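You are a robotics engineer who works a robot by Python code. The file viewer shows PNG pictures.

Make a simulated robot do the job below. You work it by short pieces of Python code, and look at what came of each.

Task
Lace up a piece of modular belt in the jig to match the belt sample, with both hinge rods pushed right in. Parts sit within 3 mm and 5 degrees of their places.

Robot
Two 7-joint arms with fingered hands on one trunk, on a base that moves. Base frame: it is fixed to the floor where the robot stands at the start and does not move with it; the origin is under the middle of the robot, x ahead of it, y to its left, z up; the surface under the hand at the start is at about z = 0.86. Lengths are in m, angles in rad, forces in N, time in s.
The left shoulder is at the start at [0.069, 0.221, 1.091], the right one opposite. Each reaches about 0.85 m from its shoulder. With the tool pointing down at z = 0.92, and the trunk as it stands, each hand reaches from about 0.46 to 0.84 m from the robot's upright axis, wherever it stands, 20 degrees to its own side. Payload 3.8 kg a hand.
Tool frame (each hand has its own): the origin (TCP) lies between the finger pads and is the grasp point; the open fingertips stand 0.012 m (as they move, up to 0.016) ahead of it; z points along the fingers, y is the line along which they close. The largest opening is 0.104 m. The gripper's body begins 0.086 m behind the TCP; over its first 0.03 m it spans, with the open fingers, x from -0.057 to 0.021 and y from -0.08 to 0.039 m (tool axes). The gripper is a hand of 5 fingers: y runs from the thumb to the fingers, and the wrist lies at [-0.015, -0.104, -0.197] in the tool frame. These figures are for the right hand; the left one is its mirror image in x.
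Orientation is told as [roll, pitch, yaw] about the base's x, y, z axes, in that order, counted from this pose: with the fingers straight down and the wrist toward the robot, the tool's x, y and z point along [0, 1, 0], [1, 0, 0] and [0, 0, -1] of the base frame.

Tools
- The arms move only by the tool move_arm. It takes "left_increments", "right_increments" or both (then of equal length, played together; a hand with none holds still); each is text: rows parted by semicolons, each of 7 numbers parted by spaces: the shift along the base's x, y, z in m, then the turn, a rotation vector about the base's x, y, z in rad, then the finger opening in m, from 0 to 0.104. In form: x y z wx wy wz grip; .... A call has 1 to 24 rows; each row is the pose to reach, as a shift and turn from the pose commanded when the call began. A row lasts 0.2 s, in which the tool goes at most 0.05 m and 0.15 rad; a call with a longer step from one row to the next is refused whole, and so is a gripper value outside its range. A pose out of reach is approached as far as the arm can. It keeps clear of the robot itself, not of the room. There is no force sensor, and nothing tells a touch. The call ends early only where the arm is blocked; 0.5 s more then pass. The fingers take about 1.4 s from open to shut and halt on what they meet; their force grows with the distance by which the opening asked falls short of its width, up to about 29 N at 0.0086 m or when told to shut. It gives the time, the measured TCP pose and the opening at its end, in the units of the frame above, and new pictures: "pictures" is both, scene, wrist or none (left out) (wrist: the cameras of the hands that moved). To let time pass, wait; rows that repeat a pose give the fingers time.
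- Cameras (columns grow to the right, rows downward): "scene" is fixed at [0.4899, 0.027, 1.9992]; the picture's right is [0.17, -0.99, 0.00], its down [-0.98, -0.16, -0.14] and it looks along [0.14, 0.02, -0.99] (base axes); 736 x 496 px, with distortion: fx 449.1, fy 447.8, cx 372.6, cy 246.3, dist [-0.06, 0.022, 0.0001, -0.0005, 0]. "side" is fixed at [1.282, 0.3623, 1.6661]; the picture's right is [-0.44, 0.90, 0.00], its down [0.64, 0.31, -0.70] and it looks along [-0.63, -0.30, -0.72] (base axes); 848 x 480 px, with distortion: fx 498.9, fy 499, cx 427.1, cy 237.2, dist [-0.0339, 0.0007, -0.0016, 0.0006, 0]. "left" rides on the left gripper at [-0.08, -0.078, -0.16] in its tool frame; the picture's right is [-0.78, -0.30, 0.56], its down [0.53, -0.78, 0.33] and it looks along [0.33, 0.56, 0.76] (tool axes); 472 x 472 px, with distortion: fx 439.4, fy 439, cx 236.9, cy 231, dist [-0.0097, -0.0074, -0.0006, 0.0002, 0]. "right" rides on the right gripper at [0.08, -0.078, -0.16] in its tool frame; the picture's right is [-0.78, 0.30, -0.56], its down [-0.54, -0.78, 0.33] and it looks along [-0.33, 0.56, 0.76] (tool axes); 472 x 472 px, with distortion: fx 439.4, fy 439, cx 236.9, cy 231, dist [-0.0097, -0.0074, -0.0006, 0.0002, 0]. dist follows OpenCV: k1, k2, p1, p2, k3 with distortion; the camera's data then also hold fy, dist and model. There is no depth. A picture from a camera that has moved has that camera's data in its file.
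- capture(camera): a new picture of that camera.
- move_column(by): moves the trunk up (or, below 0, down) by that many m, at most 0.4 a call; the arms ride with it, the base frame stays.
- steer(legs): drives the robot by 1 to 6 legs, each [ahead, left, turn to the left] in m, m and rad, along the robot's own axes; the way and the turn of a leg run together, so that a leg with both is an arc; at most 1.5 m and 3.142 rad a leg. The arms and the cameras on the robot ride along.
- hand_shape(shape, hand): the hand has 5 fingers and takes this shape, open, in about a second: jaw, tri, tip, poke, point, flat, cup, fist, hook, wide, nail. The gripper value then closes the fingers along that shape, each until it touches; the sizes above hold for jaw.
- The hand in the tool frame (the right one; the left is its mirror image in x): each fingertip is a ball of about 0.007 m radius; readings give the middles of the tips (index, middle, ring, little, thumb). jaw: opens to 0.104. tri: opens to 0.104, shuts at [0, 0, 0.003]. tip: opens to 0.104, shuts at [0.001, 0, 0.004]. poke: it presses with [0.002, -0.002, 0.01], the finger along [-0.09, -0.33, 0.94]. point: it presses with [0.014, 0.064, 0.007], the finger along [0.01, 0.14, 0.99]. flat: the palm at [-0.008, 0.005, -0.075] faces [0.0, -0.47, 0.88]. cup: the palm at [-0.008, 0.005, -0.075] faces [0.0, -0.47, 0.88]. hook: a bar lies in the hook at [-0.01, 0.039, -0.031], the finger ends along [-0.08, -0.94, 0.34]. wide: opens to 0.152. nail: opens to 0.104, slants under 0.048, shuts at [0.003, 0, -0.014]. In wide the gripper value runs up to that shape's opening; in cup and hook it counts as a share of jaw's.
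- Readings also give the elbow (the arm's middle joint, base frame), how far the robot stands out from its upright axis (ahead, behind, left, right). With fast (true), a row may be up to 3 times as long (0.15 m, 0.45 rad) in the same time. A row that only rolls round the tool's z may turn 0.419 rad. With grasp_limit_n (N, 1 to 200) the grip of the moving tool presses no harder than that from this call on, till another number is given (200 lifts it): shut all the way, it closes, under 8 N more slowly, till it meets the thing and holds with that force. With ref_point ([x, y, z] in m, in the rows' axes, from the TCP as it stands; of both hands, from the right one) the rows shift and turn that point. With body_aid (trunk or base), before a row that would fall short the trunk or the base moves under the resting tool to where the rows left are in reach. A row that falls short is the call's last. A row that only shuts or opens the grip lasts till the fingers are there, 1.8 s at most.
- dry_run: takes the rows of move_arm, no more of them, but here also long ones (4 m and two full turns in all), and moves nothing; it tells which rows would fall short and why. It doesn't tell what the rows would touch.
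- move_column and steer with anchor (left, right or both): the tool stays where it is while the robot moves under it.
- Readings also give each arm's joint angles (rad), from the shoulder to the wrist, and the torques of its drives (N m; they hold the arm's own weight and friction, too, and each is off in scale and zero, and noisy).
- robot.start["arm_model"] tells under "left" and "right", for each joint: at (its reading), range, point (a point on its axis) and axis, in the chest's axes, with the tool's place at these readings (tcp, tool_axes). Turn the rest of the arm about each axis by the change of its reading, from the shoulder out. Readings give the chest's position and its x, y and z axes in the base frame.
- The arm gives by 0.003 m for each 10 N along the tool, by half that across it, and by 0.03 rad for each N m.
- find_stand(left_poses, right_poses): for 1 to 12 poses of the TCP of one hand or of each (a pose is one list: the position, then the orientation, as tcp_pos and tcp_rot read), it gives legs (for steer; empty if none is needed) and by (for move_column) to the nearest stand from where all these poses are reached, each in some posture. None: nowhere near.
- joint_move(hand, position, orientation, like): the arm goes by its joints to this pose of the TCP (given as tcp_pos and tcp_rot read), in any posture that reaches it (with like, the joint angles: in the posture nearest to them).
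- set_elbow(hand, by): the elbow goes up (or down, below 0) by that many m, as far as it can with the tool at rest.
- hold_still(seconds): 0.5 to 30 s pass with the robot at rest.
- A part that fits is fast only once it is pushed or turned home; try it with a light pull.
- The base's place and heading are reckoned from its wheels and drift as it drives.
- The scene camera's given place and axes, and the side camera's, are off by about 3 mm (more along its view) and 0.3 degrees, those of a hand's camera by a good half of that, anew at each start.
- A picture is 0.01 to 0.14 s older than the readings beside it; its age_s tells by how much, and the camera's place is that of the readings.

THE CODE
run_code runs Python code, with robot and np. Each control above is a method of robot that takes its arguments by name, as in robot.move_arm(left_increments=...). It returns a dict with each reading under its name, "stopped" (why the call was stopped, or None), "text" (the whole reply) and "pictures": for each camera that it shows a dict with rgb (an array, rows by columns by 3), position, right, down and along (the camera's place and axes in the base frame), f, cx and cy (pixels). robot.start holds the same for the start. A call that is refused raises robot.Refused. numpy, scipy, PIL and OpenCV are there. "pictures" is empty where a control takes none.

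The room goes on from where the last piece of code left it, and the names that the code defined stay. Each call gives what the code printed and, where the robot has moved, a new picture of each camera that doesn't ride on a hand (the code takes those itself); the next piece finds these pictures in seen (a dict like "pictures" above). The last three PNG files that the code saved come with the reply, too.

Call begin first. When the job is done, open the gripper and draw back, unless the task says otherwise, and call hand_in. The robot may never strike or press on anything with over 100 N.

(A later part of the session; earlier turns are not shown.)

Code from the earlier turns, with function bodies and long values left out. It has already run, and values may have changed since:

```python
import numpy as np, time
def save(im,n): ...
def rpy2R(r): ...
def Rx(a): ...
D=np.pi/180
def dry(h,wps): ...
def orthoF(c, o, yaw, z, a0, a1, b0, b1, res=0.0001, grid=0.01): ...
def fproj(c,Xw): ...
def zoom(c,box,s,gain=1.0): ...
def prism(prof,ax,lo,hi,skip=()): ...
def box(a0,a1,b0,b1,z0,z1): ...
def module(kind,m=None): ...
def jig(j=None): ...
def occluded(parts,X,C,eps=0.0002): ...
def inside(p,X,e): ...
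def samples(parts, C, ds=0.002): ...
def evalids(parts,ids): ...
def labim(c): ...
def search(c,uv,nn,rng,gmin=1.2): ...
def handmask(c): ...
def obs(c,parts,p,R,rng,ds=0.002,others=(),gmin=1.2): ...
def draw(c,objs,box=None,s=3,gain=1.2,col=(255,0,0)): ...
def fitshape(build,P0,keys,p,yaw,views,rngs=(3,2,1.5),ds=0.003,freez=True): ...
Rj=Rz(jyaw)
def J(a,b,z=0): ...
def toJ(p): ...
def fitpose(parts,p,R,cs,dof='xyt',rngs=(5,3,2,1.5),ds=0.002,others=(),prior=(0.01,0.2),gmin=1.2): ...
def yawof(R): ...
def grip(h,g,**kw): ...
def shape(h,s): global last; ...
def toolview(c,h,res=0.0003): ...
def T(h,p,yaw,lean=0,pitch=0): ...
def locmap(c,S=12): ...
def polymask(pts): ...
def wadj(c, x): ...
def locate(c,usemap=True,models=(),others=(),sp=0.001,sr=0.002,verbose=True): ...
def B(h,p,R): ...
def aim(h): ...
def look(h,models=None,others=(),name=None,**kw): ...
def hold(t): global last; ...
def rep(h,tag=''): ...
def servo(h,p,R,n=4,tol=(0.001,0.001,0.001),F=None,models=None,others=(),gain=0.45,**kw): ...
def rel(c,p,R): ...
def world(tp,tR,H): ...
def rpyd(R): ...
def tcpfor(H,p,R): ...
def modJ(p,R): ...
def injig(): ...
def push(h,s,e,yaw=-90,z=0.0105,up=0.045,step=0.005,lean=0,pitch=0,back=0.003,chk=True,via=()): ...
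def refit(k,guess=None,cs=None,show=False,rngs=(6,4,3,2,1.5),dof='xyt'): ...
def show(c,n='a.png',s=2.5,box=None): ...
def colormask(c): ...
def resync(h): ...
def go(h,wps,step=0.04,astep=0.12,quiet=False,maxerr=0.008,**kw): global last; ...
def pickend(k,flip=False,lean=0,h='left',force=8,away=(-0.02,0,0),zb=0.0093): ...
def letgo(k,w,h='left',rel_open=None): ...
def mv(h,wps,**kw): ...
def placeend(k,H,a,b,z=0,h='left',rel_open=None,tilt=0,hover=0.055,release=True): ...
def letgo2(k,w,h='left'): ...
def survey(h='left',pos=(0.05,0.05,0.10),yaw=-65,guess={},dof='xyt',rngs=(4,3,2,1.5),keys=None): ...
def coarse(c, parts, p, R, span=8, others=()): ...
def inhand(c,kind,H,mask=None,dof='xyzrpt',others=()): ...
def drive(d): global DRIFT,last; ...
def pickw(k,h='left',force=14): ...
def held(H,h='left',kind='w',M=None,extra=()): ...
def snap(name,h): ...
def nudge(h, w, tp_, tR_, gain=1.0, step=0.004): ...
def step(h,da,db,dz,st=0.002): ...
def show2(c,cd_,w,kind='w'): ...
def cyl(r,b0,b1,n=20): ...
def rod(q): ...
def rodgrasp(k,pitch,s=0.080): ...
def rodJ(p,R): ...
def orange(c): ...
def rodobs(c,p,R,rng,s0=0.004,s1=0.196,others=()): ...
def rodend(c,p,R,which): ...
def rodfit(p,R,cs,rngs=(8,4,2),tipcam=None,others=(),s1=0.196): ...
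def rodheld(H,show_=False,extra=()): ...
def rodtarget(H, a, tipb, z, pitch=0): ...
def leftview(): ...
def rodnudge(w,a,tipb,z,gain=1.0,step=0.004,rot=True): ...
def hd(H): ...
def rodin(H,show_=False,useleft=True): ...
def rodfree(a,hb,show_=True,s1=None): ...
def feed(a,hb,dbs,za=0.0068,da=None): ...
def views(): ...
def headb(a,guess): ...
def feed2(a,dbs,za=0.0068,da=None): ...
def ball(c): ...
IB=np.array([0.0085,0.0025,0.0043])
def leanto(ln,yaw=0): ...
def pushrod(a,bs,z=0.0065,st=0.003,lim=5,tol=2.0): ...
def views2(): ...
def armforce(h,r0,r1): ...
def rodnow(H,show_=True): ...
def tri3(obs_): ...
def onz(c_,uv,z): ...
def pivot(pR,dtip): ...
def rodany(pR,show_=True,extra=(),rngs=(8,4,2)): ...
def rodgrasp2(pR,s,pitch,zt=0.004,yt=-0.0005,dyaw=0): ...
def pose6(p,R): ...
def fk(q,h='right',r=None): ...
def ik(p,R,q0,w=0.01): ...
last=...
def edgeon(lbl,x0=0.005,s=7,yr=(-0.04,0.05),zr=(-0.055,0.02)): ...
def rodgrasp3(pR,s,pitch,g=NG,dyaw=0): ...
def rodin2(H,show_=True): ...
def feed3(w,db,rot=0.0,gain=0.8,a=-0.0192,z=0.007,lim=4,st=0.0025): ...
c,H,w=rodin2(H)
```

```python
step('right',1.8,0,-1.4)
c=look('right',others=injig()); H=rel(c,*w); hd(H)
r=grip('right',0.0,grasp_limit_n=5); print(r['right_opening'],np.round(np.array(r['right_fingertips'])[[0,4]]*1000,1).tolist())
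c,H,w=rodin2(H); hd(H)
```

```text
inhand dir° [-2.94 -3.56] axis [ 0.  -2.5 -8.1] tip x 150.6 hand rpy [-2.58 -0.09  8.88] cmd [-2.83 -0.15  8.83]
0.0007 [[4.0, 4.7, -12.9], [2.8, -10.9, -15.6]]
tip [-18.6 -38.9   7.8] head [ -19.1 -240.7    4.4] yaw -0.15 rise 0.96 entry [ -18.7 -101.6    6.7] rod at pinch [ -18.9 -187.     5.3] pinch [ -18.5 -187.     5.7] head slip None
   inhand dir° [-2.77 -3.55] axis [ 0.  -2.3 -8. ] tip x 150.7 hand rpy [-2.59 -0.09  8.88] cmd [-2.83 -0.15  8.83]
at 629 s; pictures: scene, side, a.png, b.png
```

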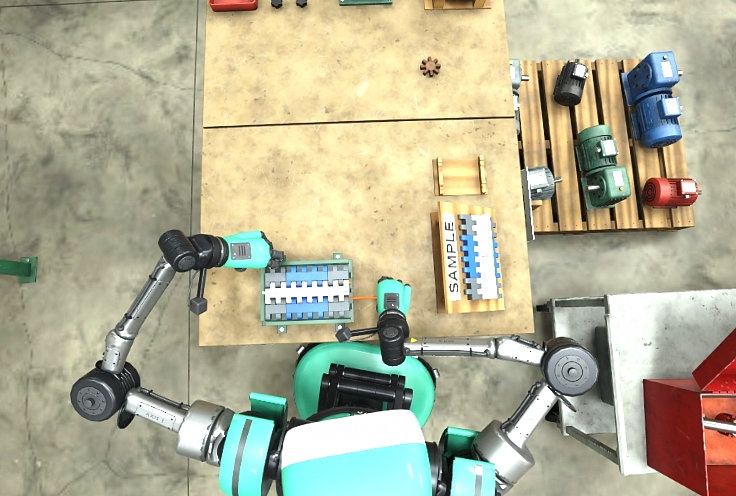

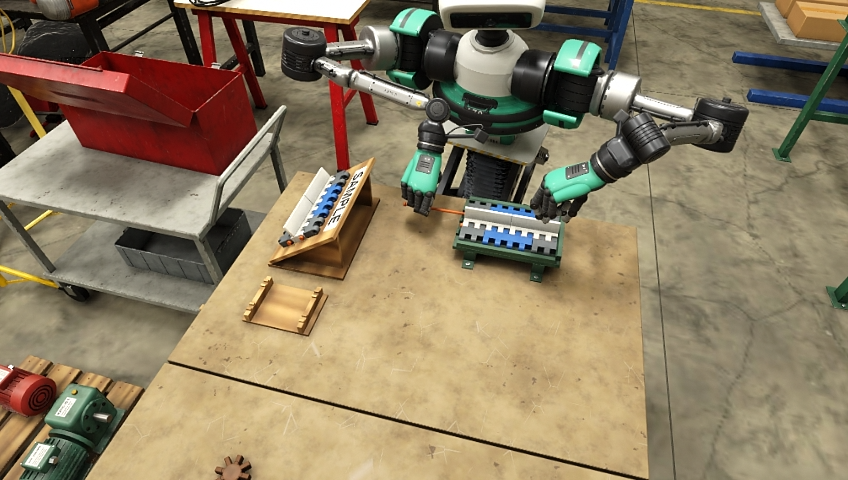

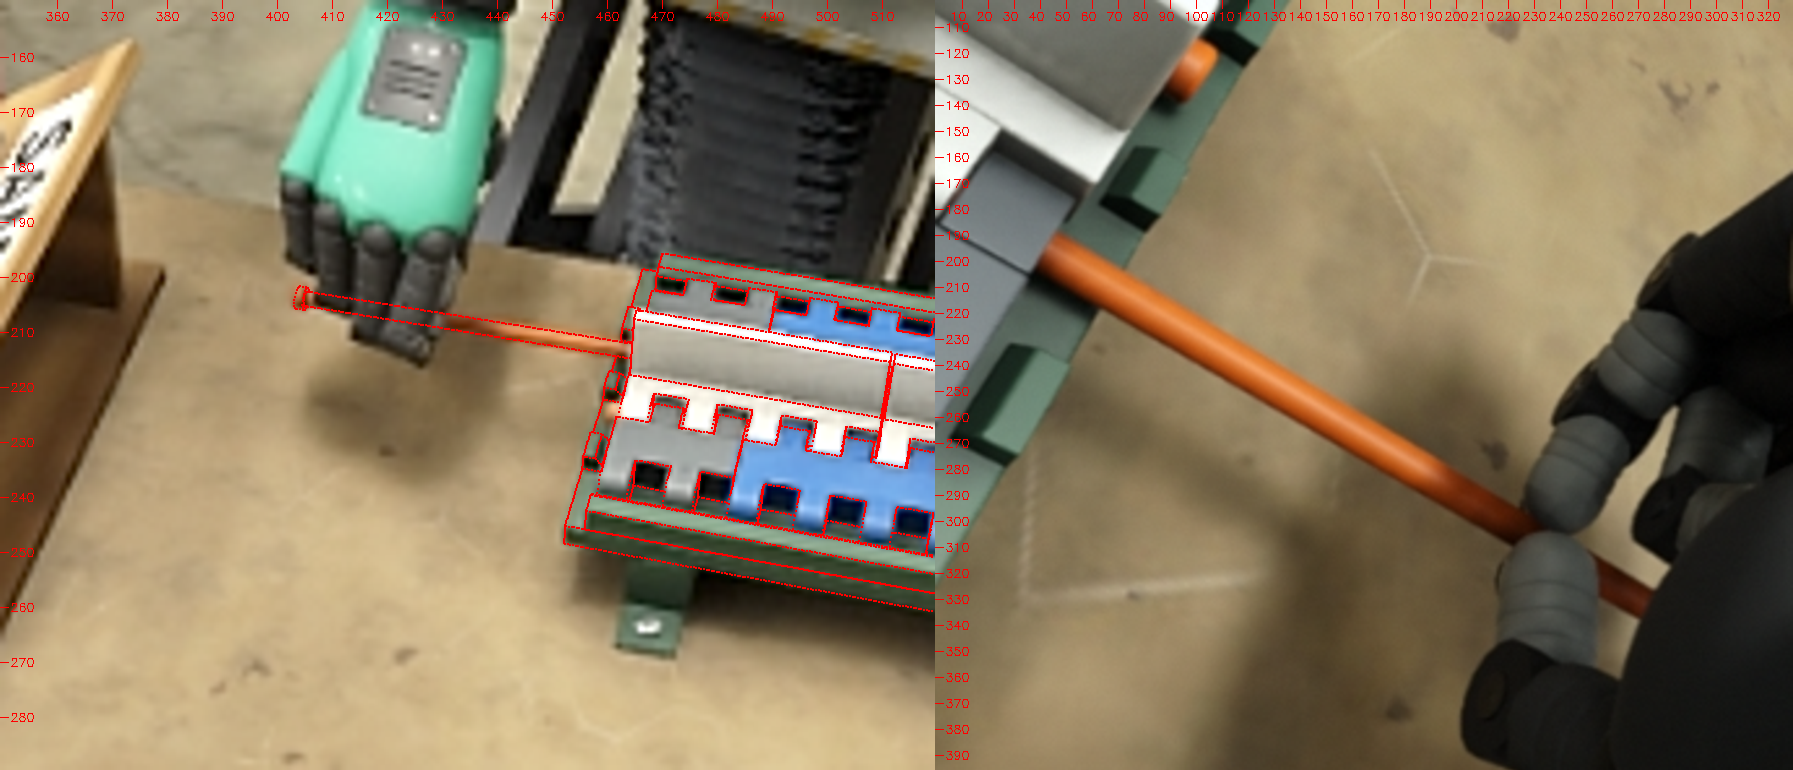

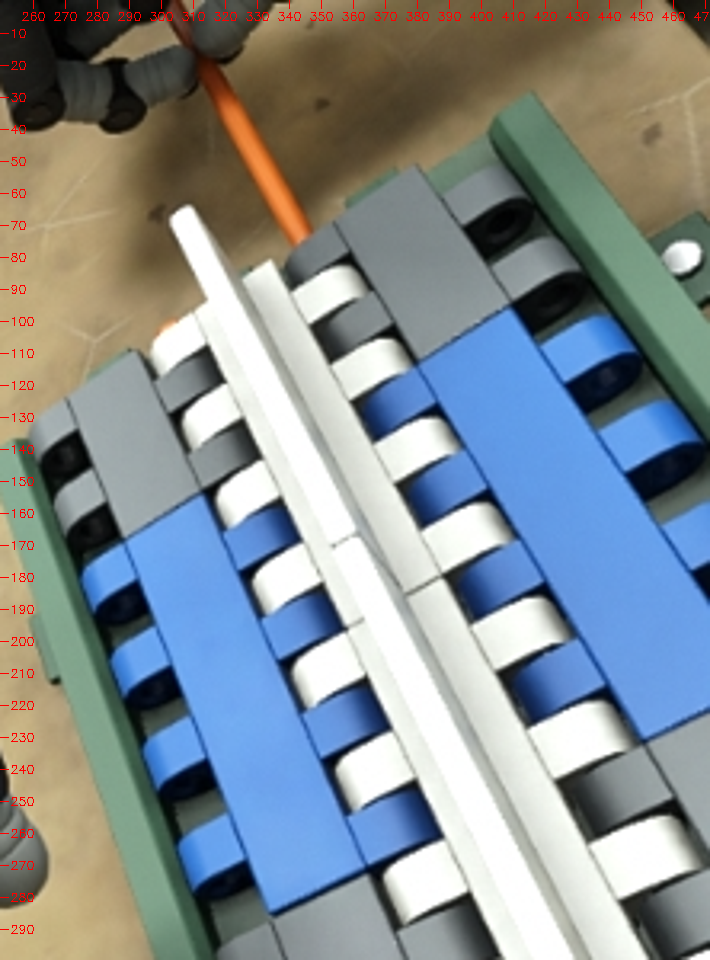

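```python
for i,db in enumerate((10,12,12)):
    feed3(w,db,gain=0.6,lim=1.0,st=0.003,z=0.0068,a=-0.0191); c,H,w=rodin2(H,i==2)
    if abs(w[1][2,1])>0.03: break
```

```text
tip [-18.8 -30.7   8.1] head [ -18.3 -232.4    4.4] yaw 0.16 rise 1.05 entry [ -18.6 -101.6    6.8] rod at pinch [ -18.4 -178.8    5.3] pinch [ -18.  -178.8    5.9] head slip 1.5
tip [-19.  -17.6   7.8] head [ -18.9 -219.4    4.8] yaw 0.01 rise 0.84 entry [ -19.  -101.6    6.6] rod at pinch [ -18.9 -165.7    5.6] pinch [ -18.5 -165.7    5.9] head slip 0.6
tip [-19.2  -4.6   6.8] head [ -18.8 -206.4    7. ] yaw 0.13 rise -0.03 entry [ -19.  -101.6    6.9] rod at pinch [ -18.9 -152.8    6.9] pinch [ -18.5 -152.8    7.6] head slip 1.2
at 633 s; pictures: scene, side, a.png, b.png
```

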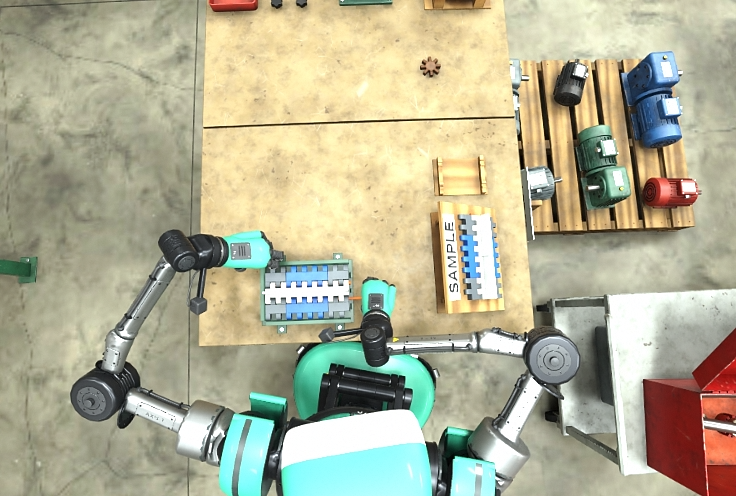

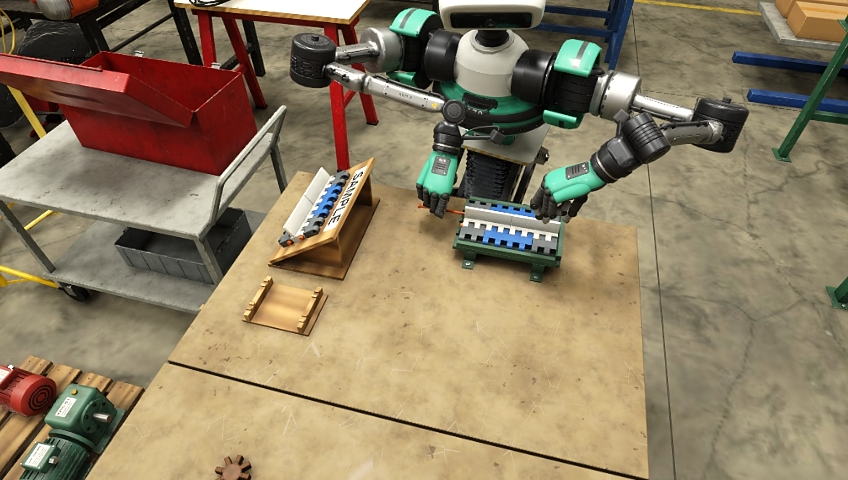

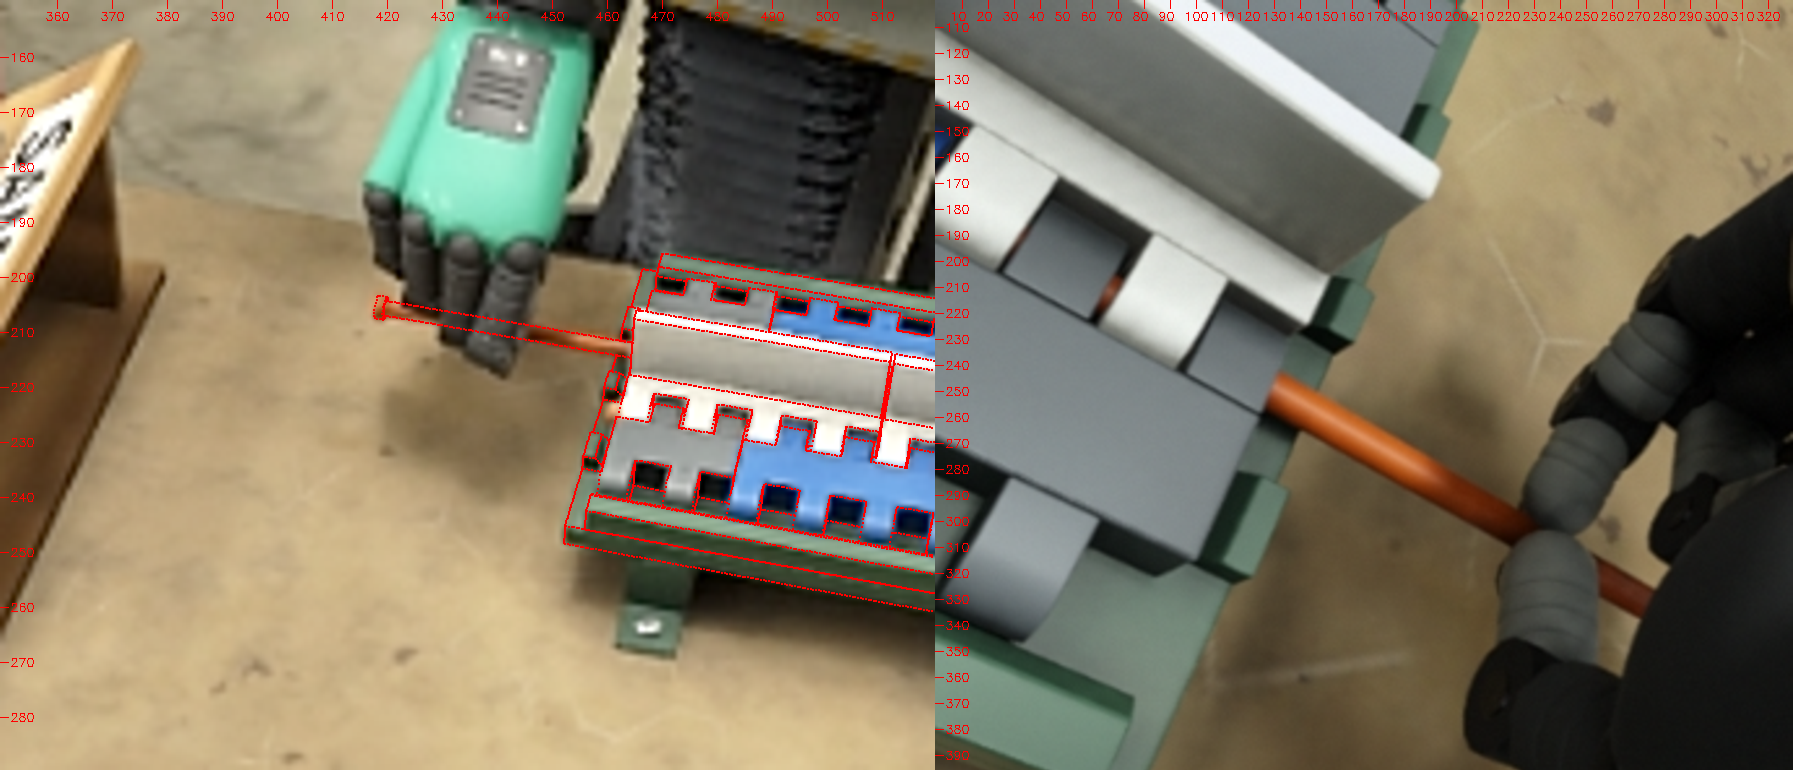

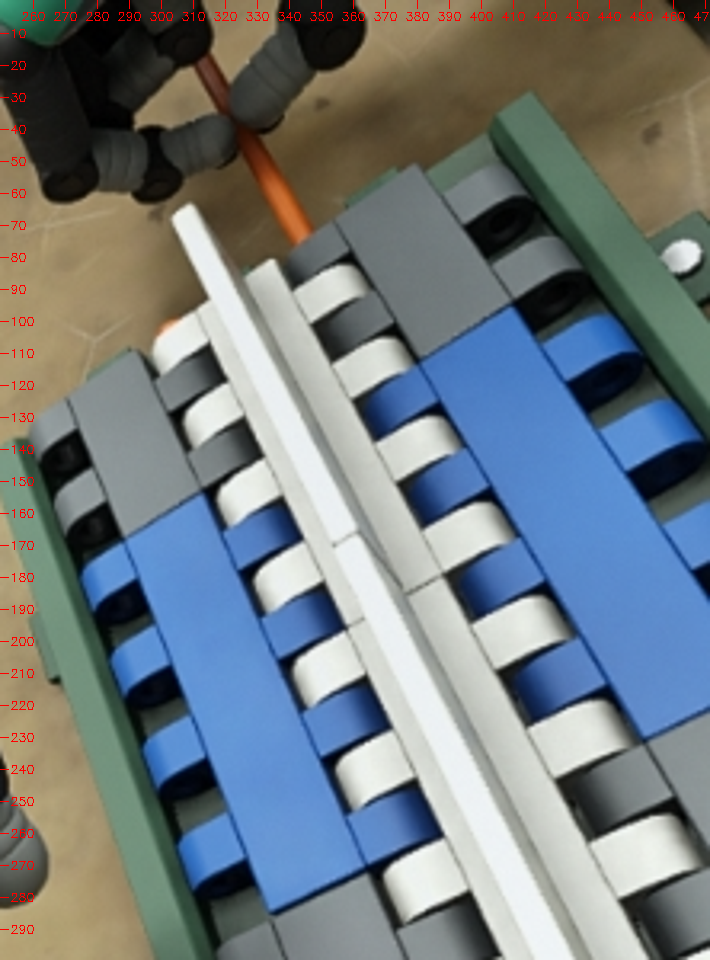

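```python
for i,db in enumerate((13,12)):
    feed3(w,db,gain=0.4,lim=0.6,st=0.003,z=0.0068,a=-0.0191); c,H,w=rodin2(H,i==1)
    assert abs(w[1][2,1])<0.03
go('right',[(None,None,0.004),(None,None,0.008),(None,None,0.012),(None,None,0.018)],quiet=True)
step('right',0,-15,0,0.008); step('right',0,-15,25,0.008); step('right',0,-35,45,0.02)
c,w=rodfree(-0.019,toJ(w[0])[1])
```

```text
tip [-19.    7.9   7.9] head [ -18.7 -193.9    5.9] yaw 0.10 rise 0.59 entry [ -18.8 -101.6    6.8] rod at pinch [ -18.7 -140.2    6.4] pinch [ -18.3 -140.2    6.8] head slip 0.9
tip [-18.8  20.2   7.6] head [ -19.9 -181.5    6.1] yaw -0.31 rise 0.43 entry [ -19.5 -101.6    6.7] rod at pinch [ -19.6 -127.9    6.5] pinch [ -19.3 -127.9    7. ] head slip 1.4
col tip [-19.   20.3   5.8] head [ -19.2 -181.5    5.7] yaw -0.06 rise 0.03
edge tip [-19.3  21.    7.2] head [ -19.6 -180.8    6.6] yaw -0.07 rise 0.16 entry [ -19.5 -101.6    6.8] rod at hand [ -19.6 -196.6    6.6] pinch [ -17.  -196.6   68.4]
at 640 s; pictures: scene, side, a.png, b.png
```

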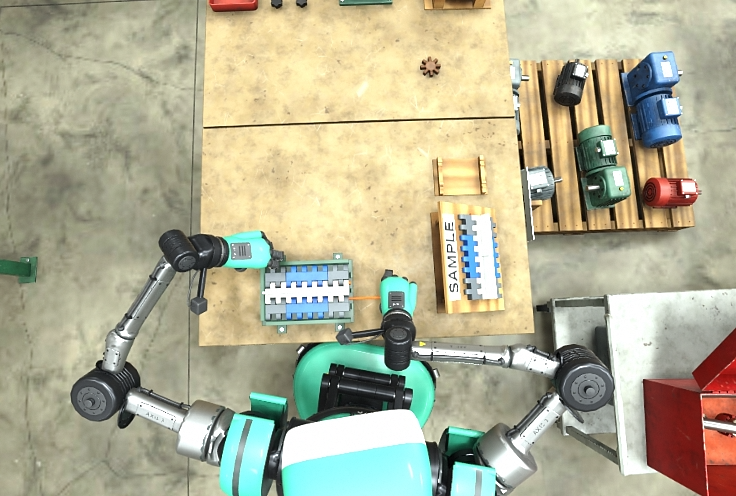

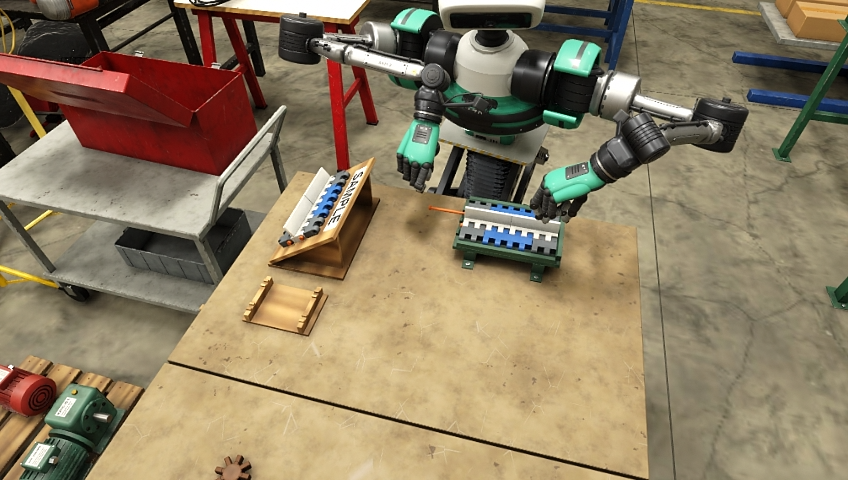

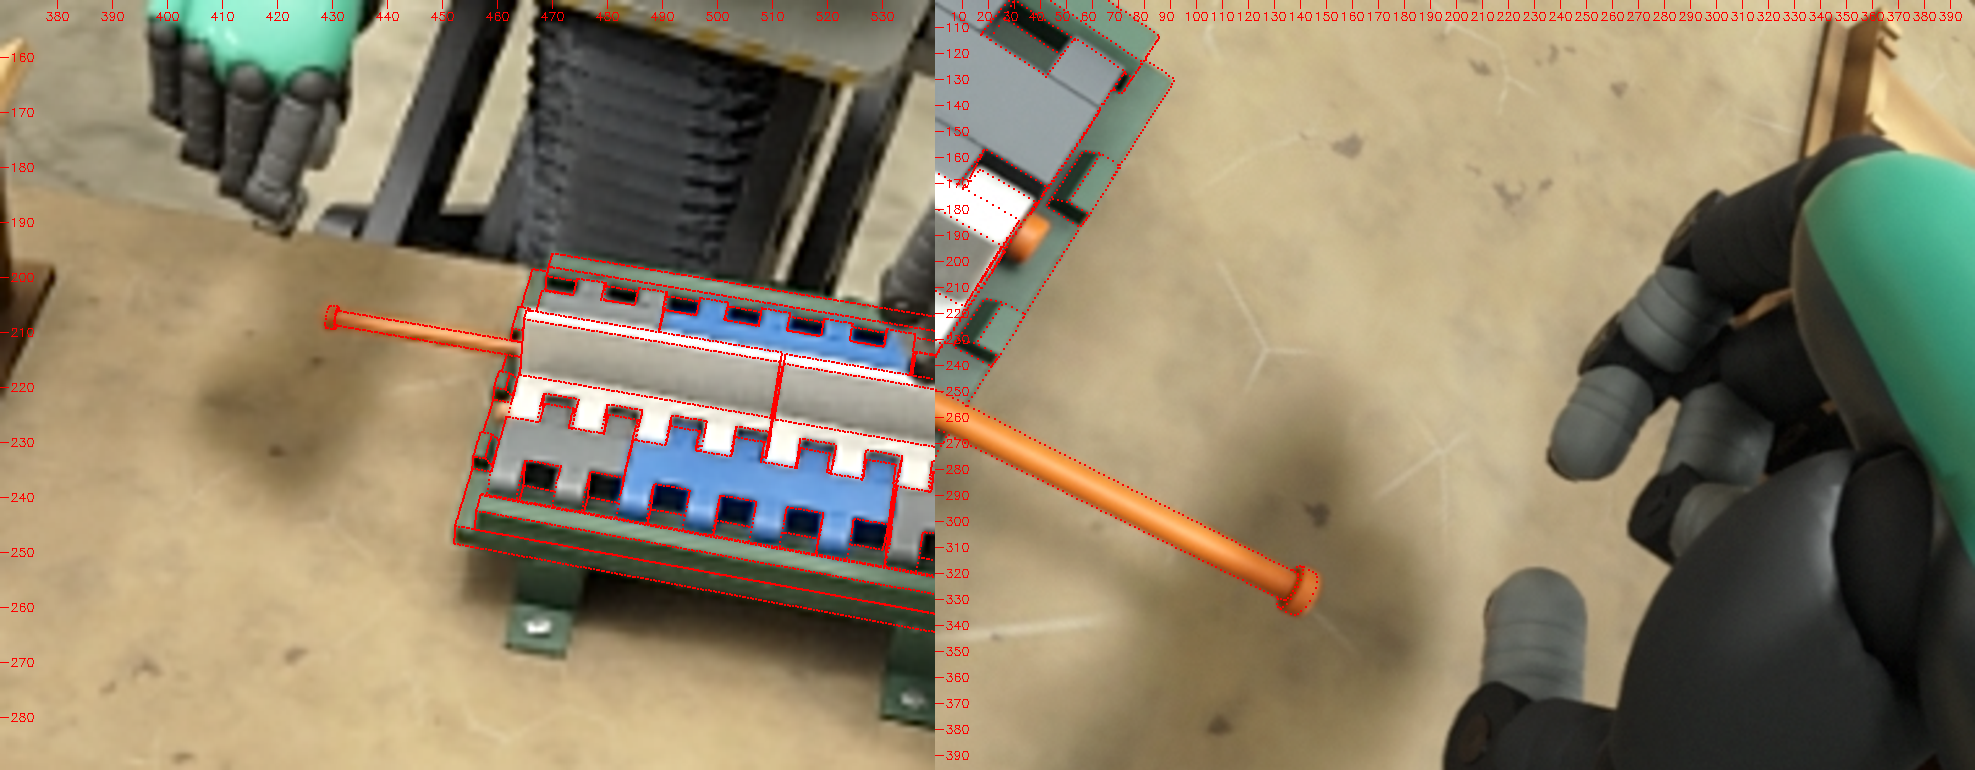

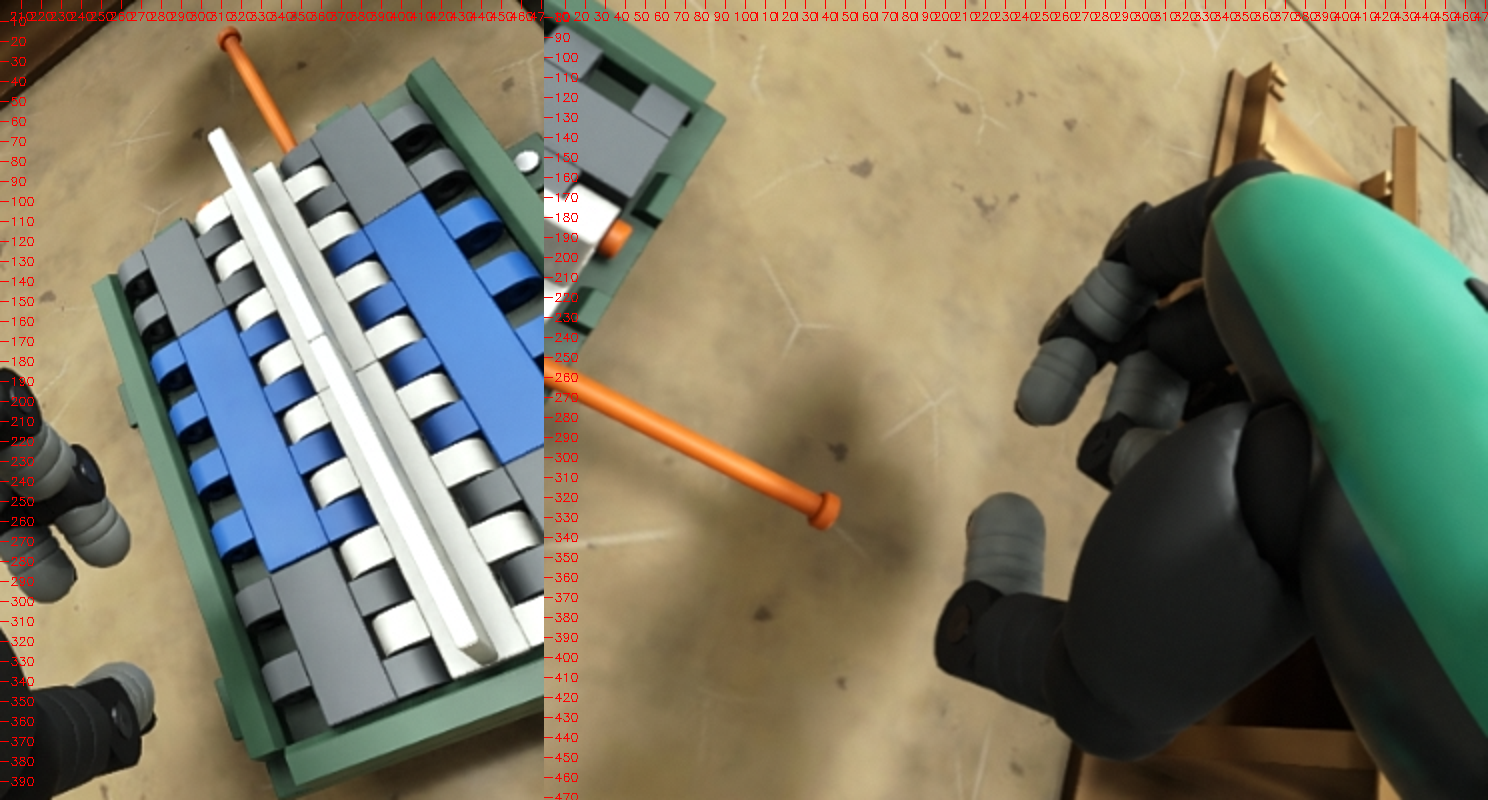

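```python
shape('right','tri'); r=grip('right',0.0,grasp_limit_n=10); hold(1.5); print(last['right_fingertips'])
Rp=Rj@rpy2R([0,0,0]); tp_=lambda a,b,z,R_=Rp: J(a,b,z)-R_@IB
mv('right',[(tp_(-0.0193,-0.203,0.04),Rp,None,0.015),(tp_(-0.0193,-0.203,0.007),Rp,None,0.008)]); print(last['right_elbow'])
c=look('right',others=injig()); print(np.round(ball(c)*1000,1))
pushrod(-0.0193,[-198,-195],z=0.0066,lim=3)
pushrod(-0.0193,[-185,-175],z=0.0066,lim=1)
def views():
    cl=leftview(); cr=look('right',others=injig()); cd_=snap('d','side')
    save(zoom(cd_,(370,160,580,290),5.5),'a.png')
    save(np.hstack([zoom(cl,(200,0,472,400),2),zoom(cr,(0,72,400,472),2)]),'b.png')
views()
```

```text
[[0.0076, 0.0489, 0.0058], [-0.009, -0.0001, 0.0021], [-0.025, -0.0063, -0.0654], [-0.0372, -0.0051, -0.0703], [0.0026, 0.0057, -0.0009]]
right p [ 0.5319 -0.0271  0.9119] rpy° [-0.2  0.  11.9] err mm [-0.4 -0.3  1.8] ° [ 0.14  0.04 -0.13] open 0.0209 q [2.042, 0.707, -1.756, 2.388, 1.049, -1.372, 1.557] t 650.7
[0.4298, -0.391, 1.1531]
[ -18.4 -203.9    8.2]
ball [ -18.9 -197.8    7.1] cmd [ -19.  -196.7    5.9] index [0.0076, 0.0489, 0.0058] tq [10.8  1.1  5.5 -1.4 -1.2  0.2 -0.2]
ball [ -18.  -195.4    5.9] cmd [ -19.3 -193.8    5.6] index [0.0076, 0.0489, 0.0058] tq [10.5  0.3  5.6 -1.3 -1.1  0.  -0.1]
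ball [ -19.4 -184.8    5.8] cmd [ -20.2 -183.4    6.1] index [0.0076, 0.0489, 0.0058] tq [10.7  0.5  5.4 -1.2 -1.   0.1 -0.1]
ball [ -19.5 -174.9    7.2] cmd [ -20.1 -173.7    6.6] index [0.0076, 0.0489, 0.0058] tq [12.   0.8  6.1 -1.6 -1.   0.  -0.1]
at 666 s; pictures: scene, side, a.png, b.png
```

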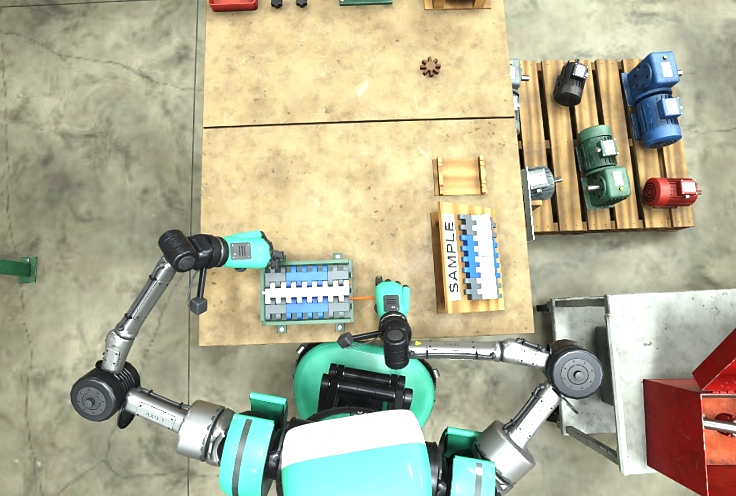

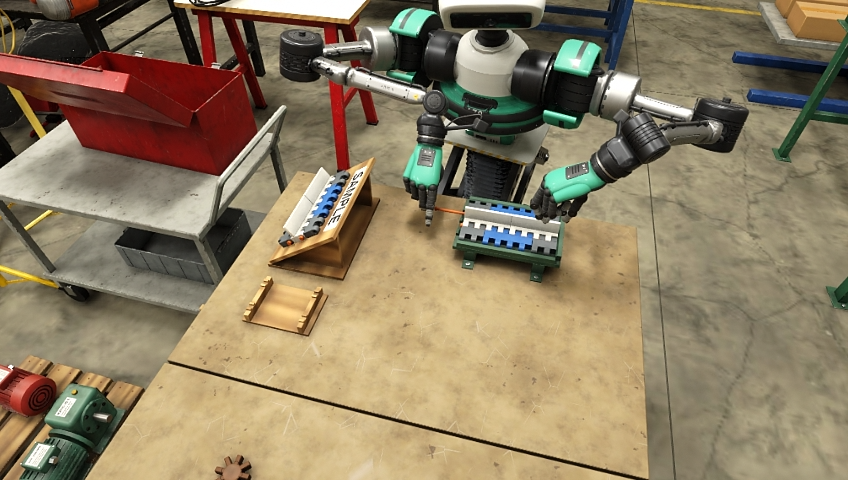

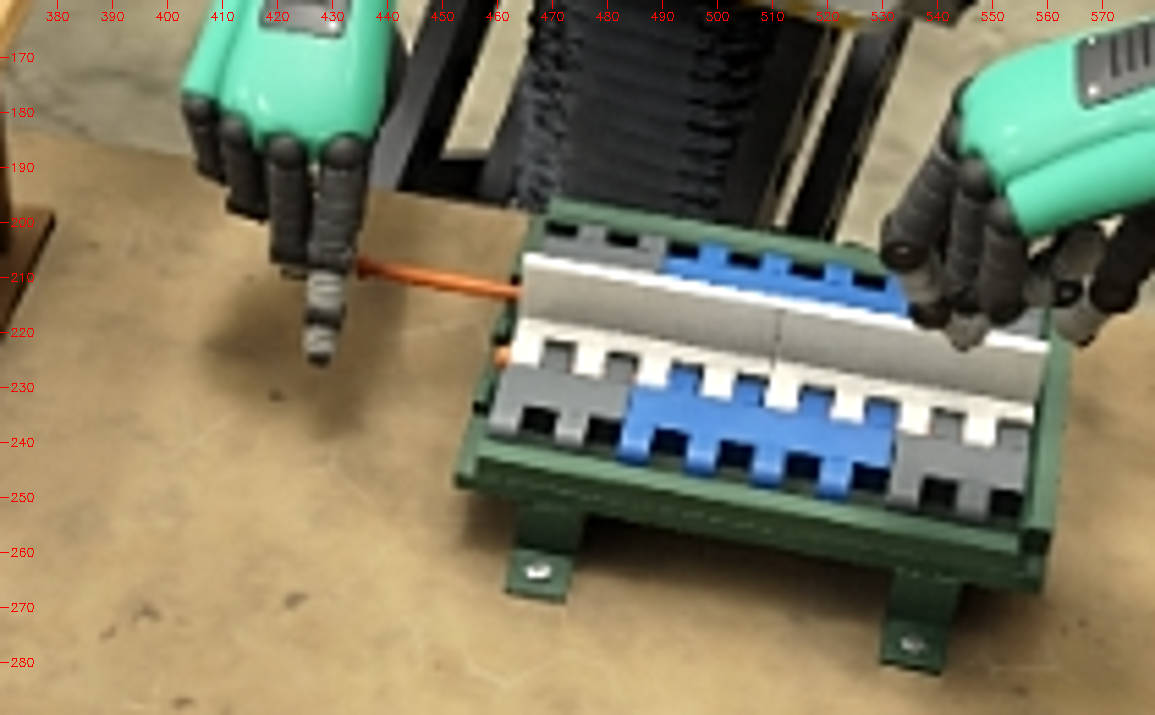

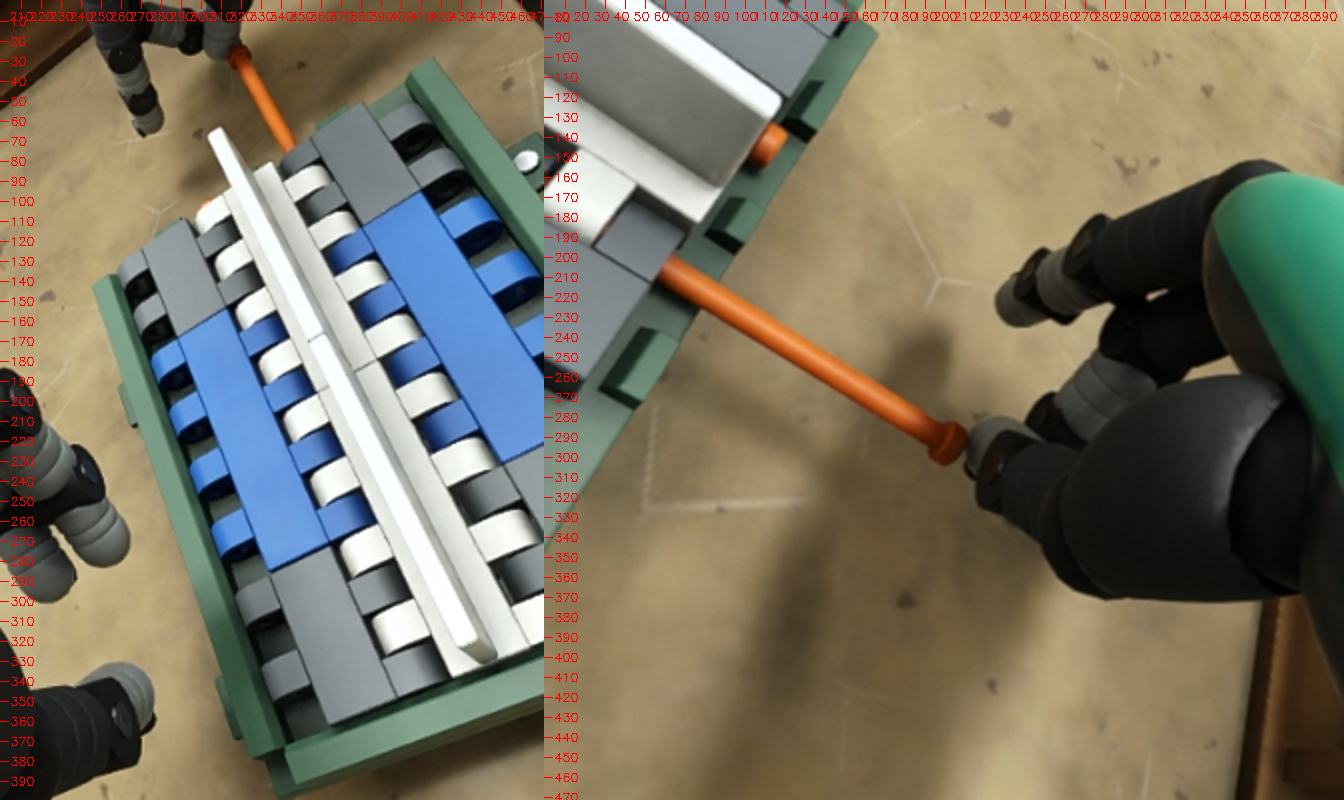

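```python
step('right',0,-18,0,0.005); step('right',0,0,35,0.012)
for g in (0.09,0.05,0.02):
    r=grip('right',g); print(g,r['right_opening'],np.round(np.array(r['right_fingertips'])[[0,1,4]]*1000,1).tolist())
r=grip('right',0.0,grasp_limit_n=10); hold(1.0); print(last['right_opening'],np.round(np.array(last['right_fingertips'])[[0,1,4]]*1000,1).tolist())
c,w=rodfree(-0.0192,-0.171)
```

```text
0.09 0.0881 [[7.8, 51.6, 4.1], [-9.0, 51.6, 4.1], [-0.2, -53.2, 3.4]]
0.05 0.0498 [[9.0, 32.6, 3.8], [-8.7, 32.4, 4.0], [0.2, -33.7, 2.9]]
0.02 0.0201 [[7.1, 17.0, 3.6], [-8.3, 15.6, 2.9], [0.0, -13.9, 1.8]]
0.0 [[9.6, 2.2, 3.6], [-9.0, 1.4, 3.1], [0.7, -5.4, 1.8]]
col tip [-20.   30.8   8.5] head [ -19.1 -171.     5.4] yaw 0.27 rise 0.88
edge tip [-19.3  34.3   7.6] head [ -19.5 -167.5    6.4] yaw -0.05 rise 0.34 entry [ -19.4 -101.6    6.8] rod at hand [ -19.5 -200.     6.2] pinch [ -22.8 -200.    43.1]
at 678 s; pictures: scene, side, a.png, b.png
```

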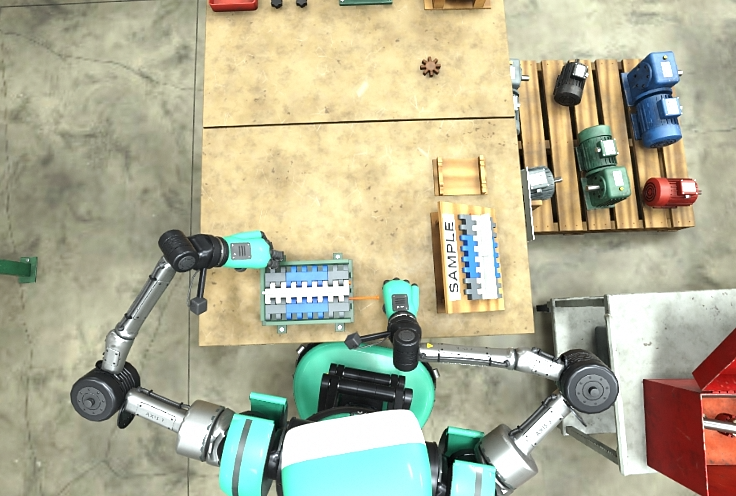

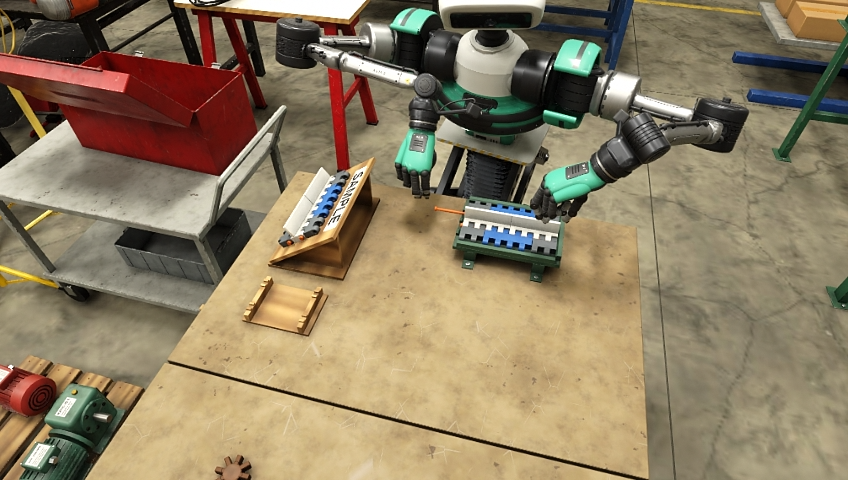

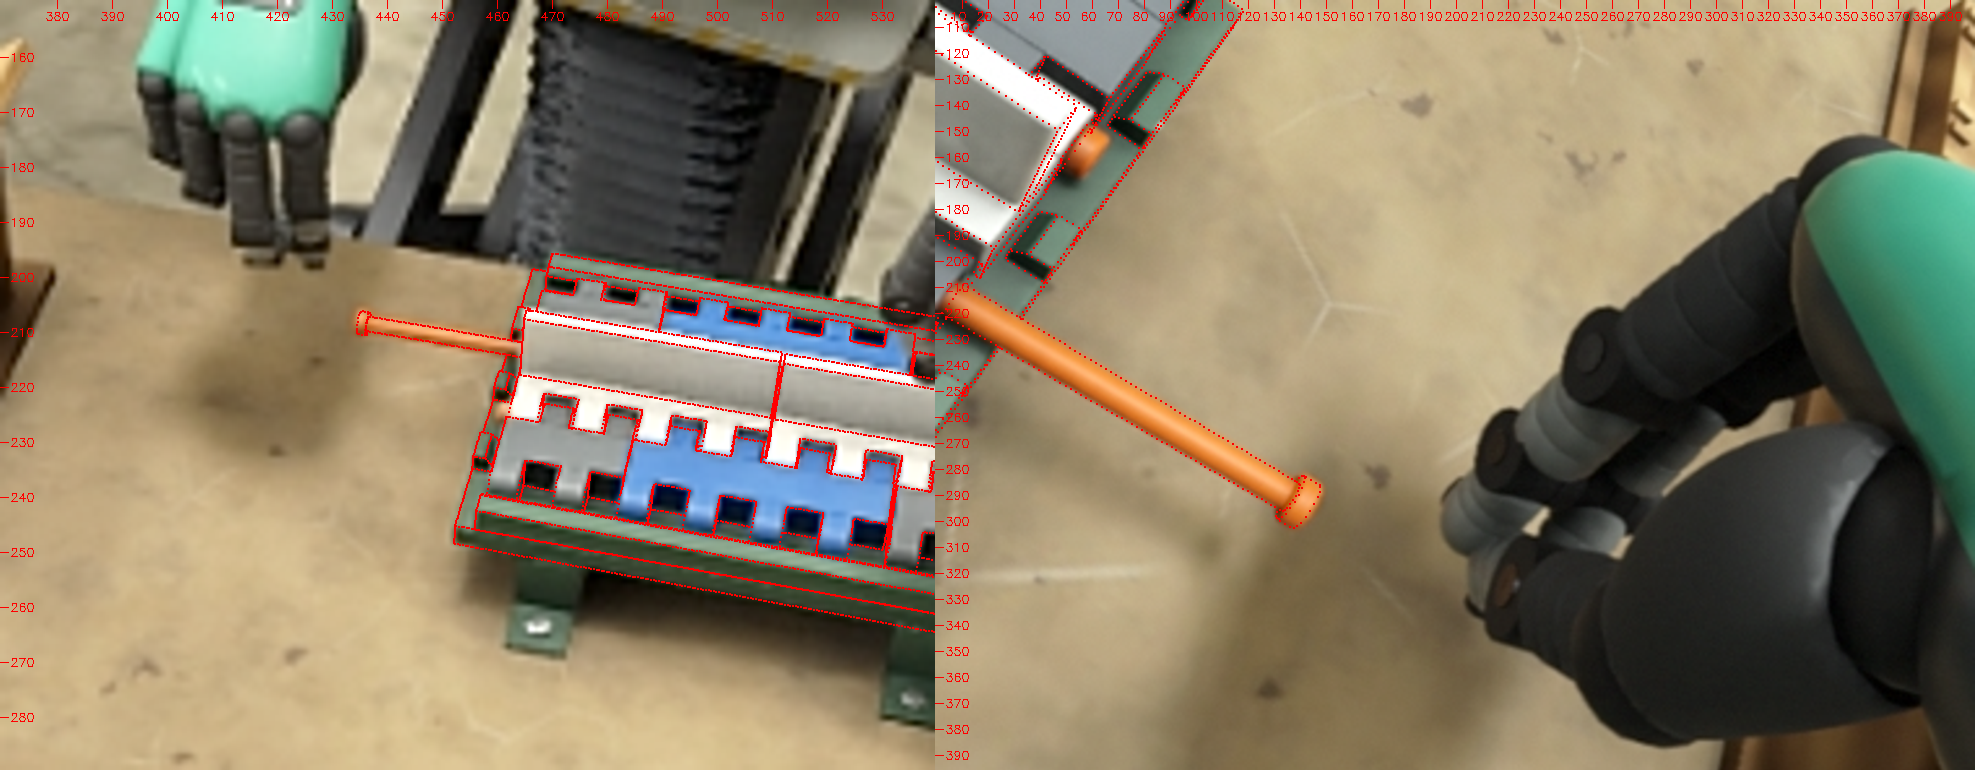

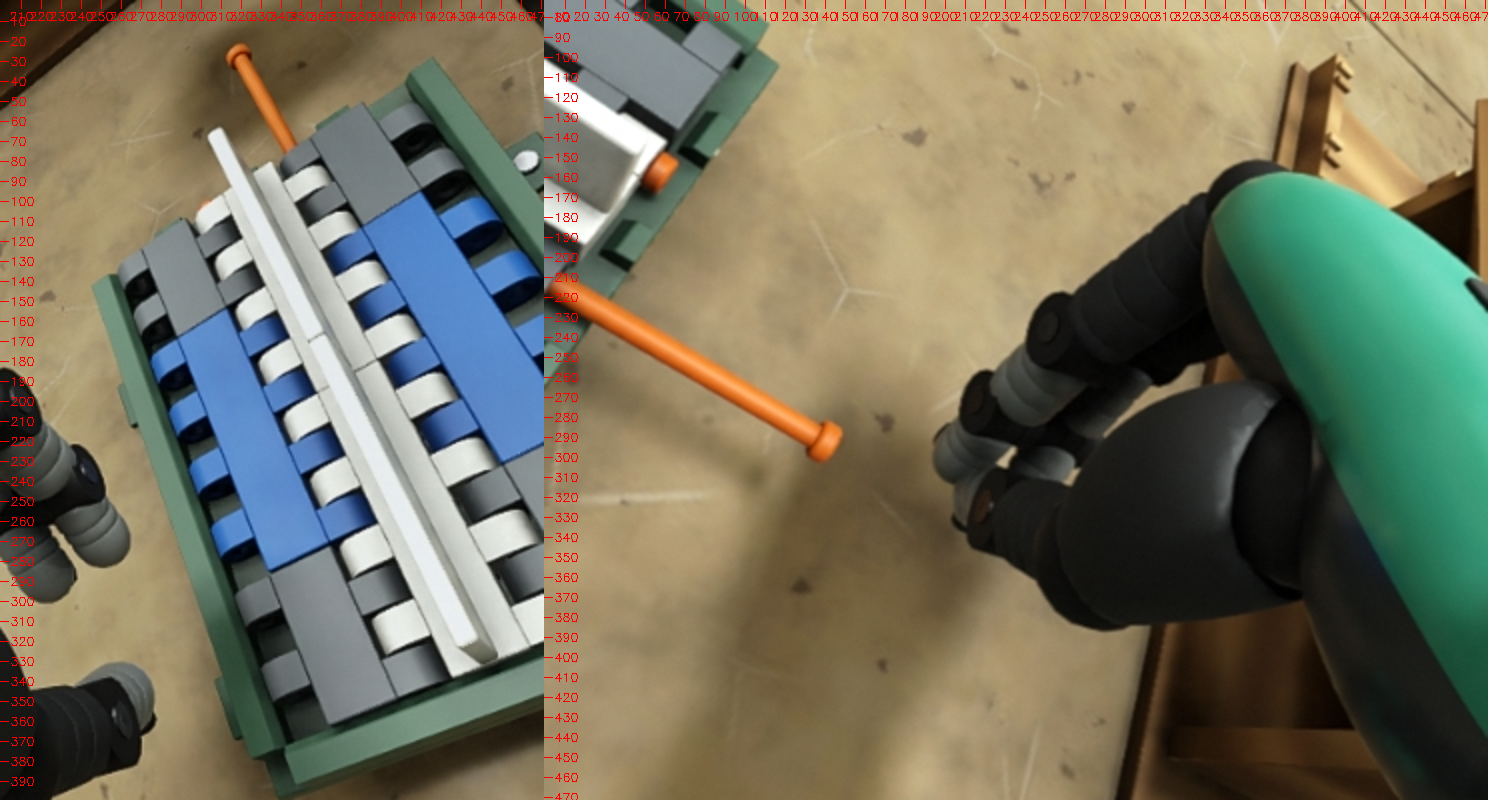

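```python
IB=np.array([0.009,0.002,0.004])
mv('right',[(tp_(-0.0193,-0.187,0.007),Rp,None,0.008)],quiet=True)
c=look('right',others=injig()); print(np.round(ball(c)*1000,1),last['right_elbow'])
pushrod(-0.0193,[-182],z=0.0066,lim=3)
pushrod(-0.0193,[-172,-162,-152],z=0.0066,lim=1)
views()
R15=Rj@rpy2R([15*D,0,0]); print(dry('right',[(tp_(-0.0193,-0.158,0.007,R15),R15,None),(tp_(-0.0193,-0.104,0.008,R15),R15,None)]).split('\n')[0]); print(ik(tp_(-0.0193,-0.158,0.007,R15),R15,np.array(last['right_joint angles'])))
```

```text
[ -17.7 -187.6    6.8] [0.4401, -0.3752, 1.1593]
ball [ -19.1 -181.2    8.1] cmd [ -19.5 -180.9    6.9] index [0.0096, 0.0022, 0.0036] tq [10.8  0.6  5.6 -1.7 -1.   0.  -0.1]
ball [ -18.6 -173.4    6.9] cmd [ -19.6 -171.8    5.9] index [0.0096, 0.0022, 0.0036] tq [11.2  0.7  5.5 -1.4 -1.   0.1 -0.2]
ball [ -19.1 -161.2    7.5] cmd [ -20.1 -160.4    5.7] index [0.0096, 0.0022, 0.0036] tq [11.1  0.8  5.8 -1.9 -1.   0.  -0.1]
ball [ -17.9 -152.3    6. ] cmd [ -20.3 -151.2    5.1] index [0.0096, 0.0022, 0.0036] tq [11.   1.5  5.3 -1.8 -1.2 -0.  -0. ]
every row is in reach
(array([ 1.93,  0.74, -1.71,  2.39,  0.97, -1.19,  1.68]), np.float64(0.0001), array([ 0.426, -0.397,  1.128]))
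at 684 s; pictures: scene, side, a.png, b.png
```

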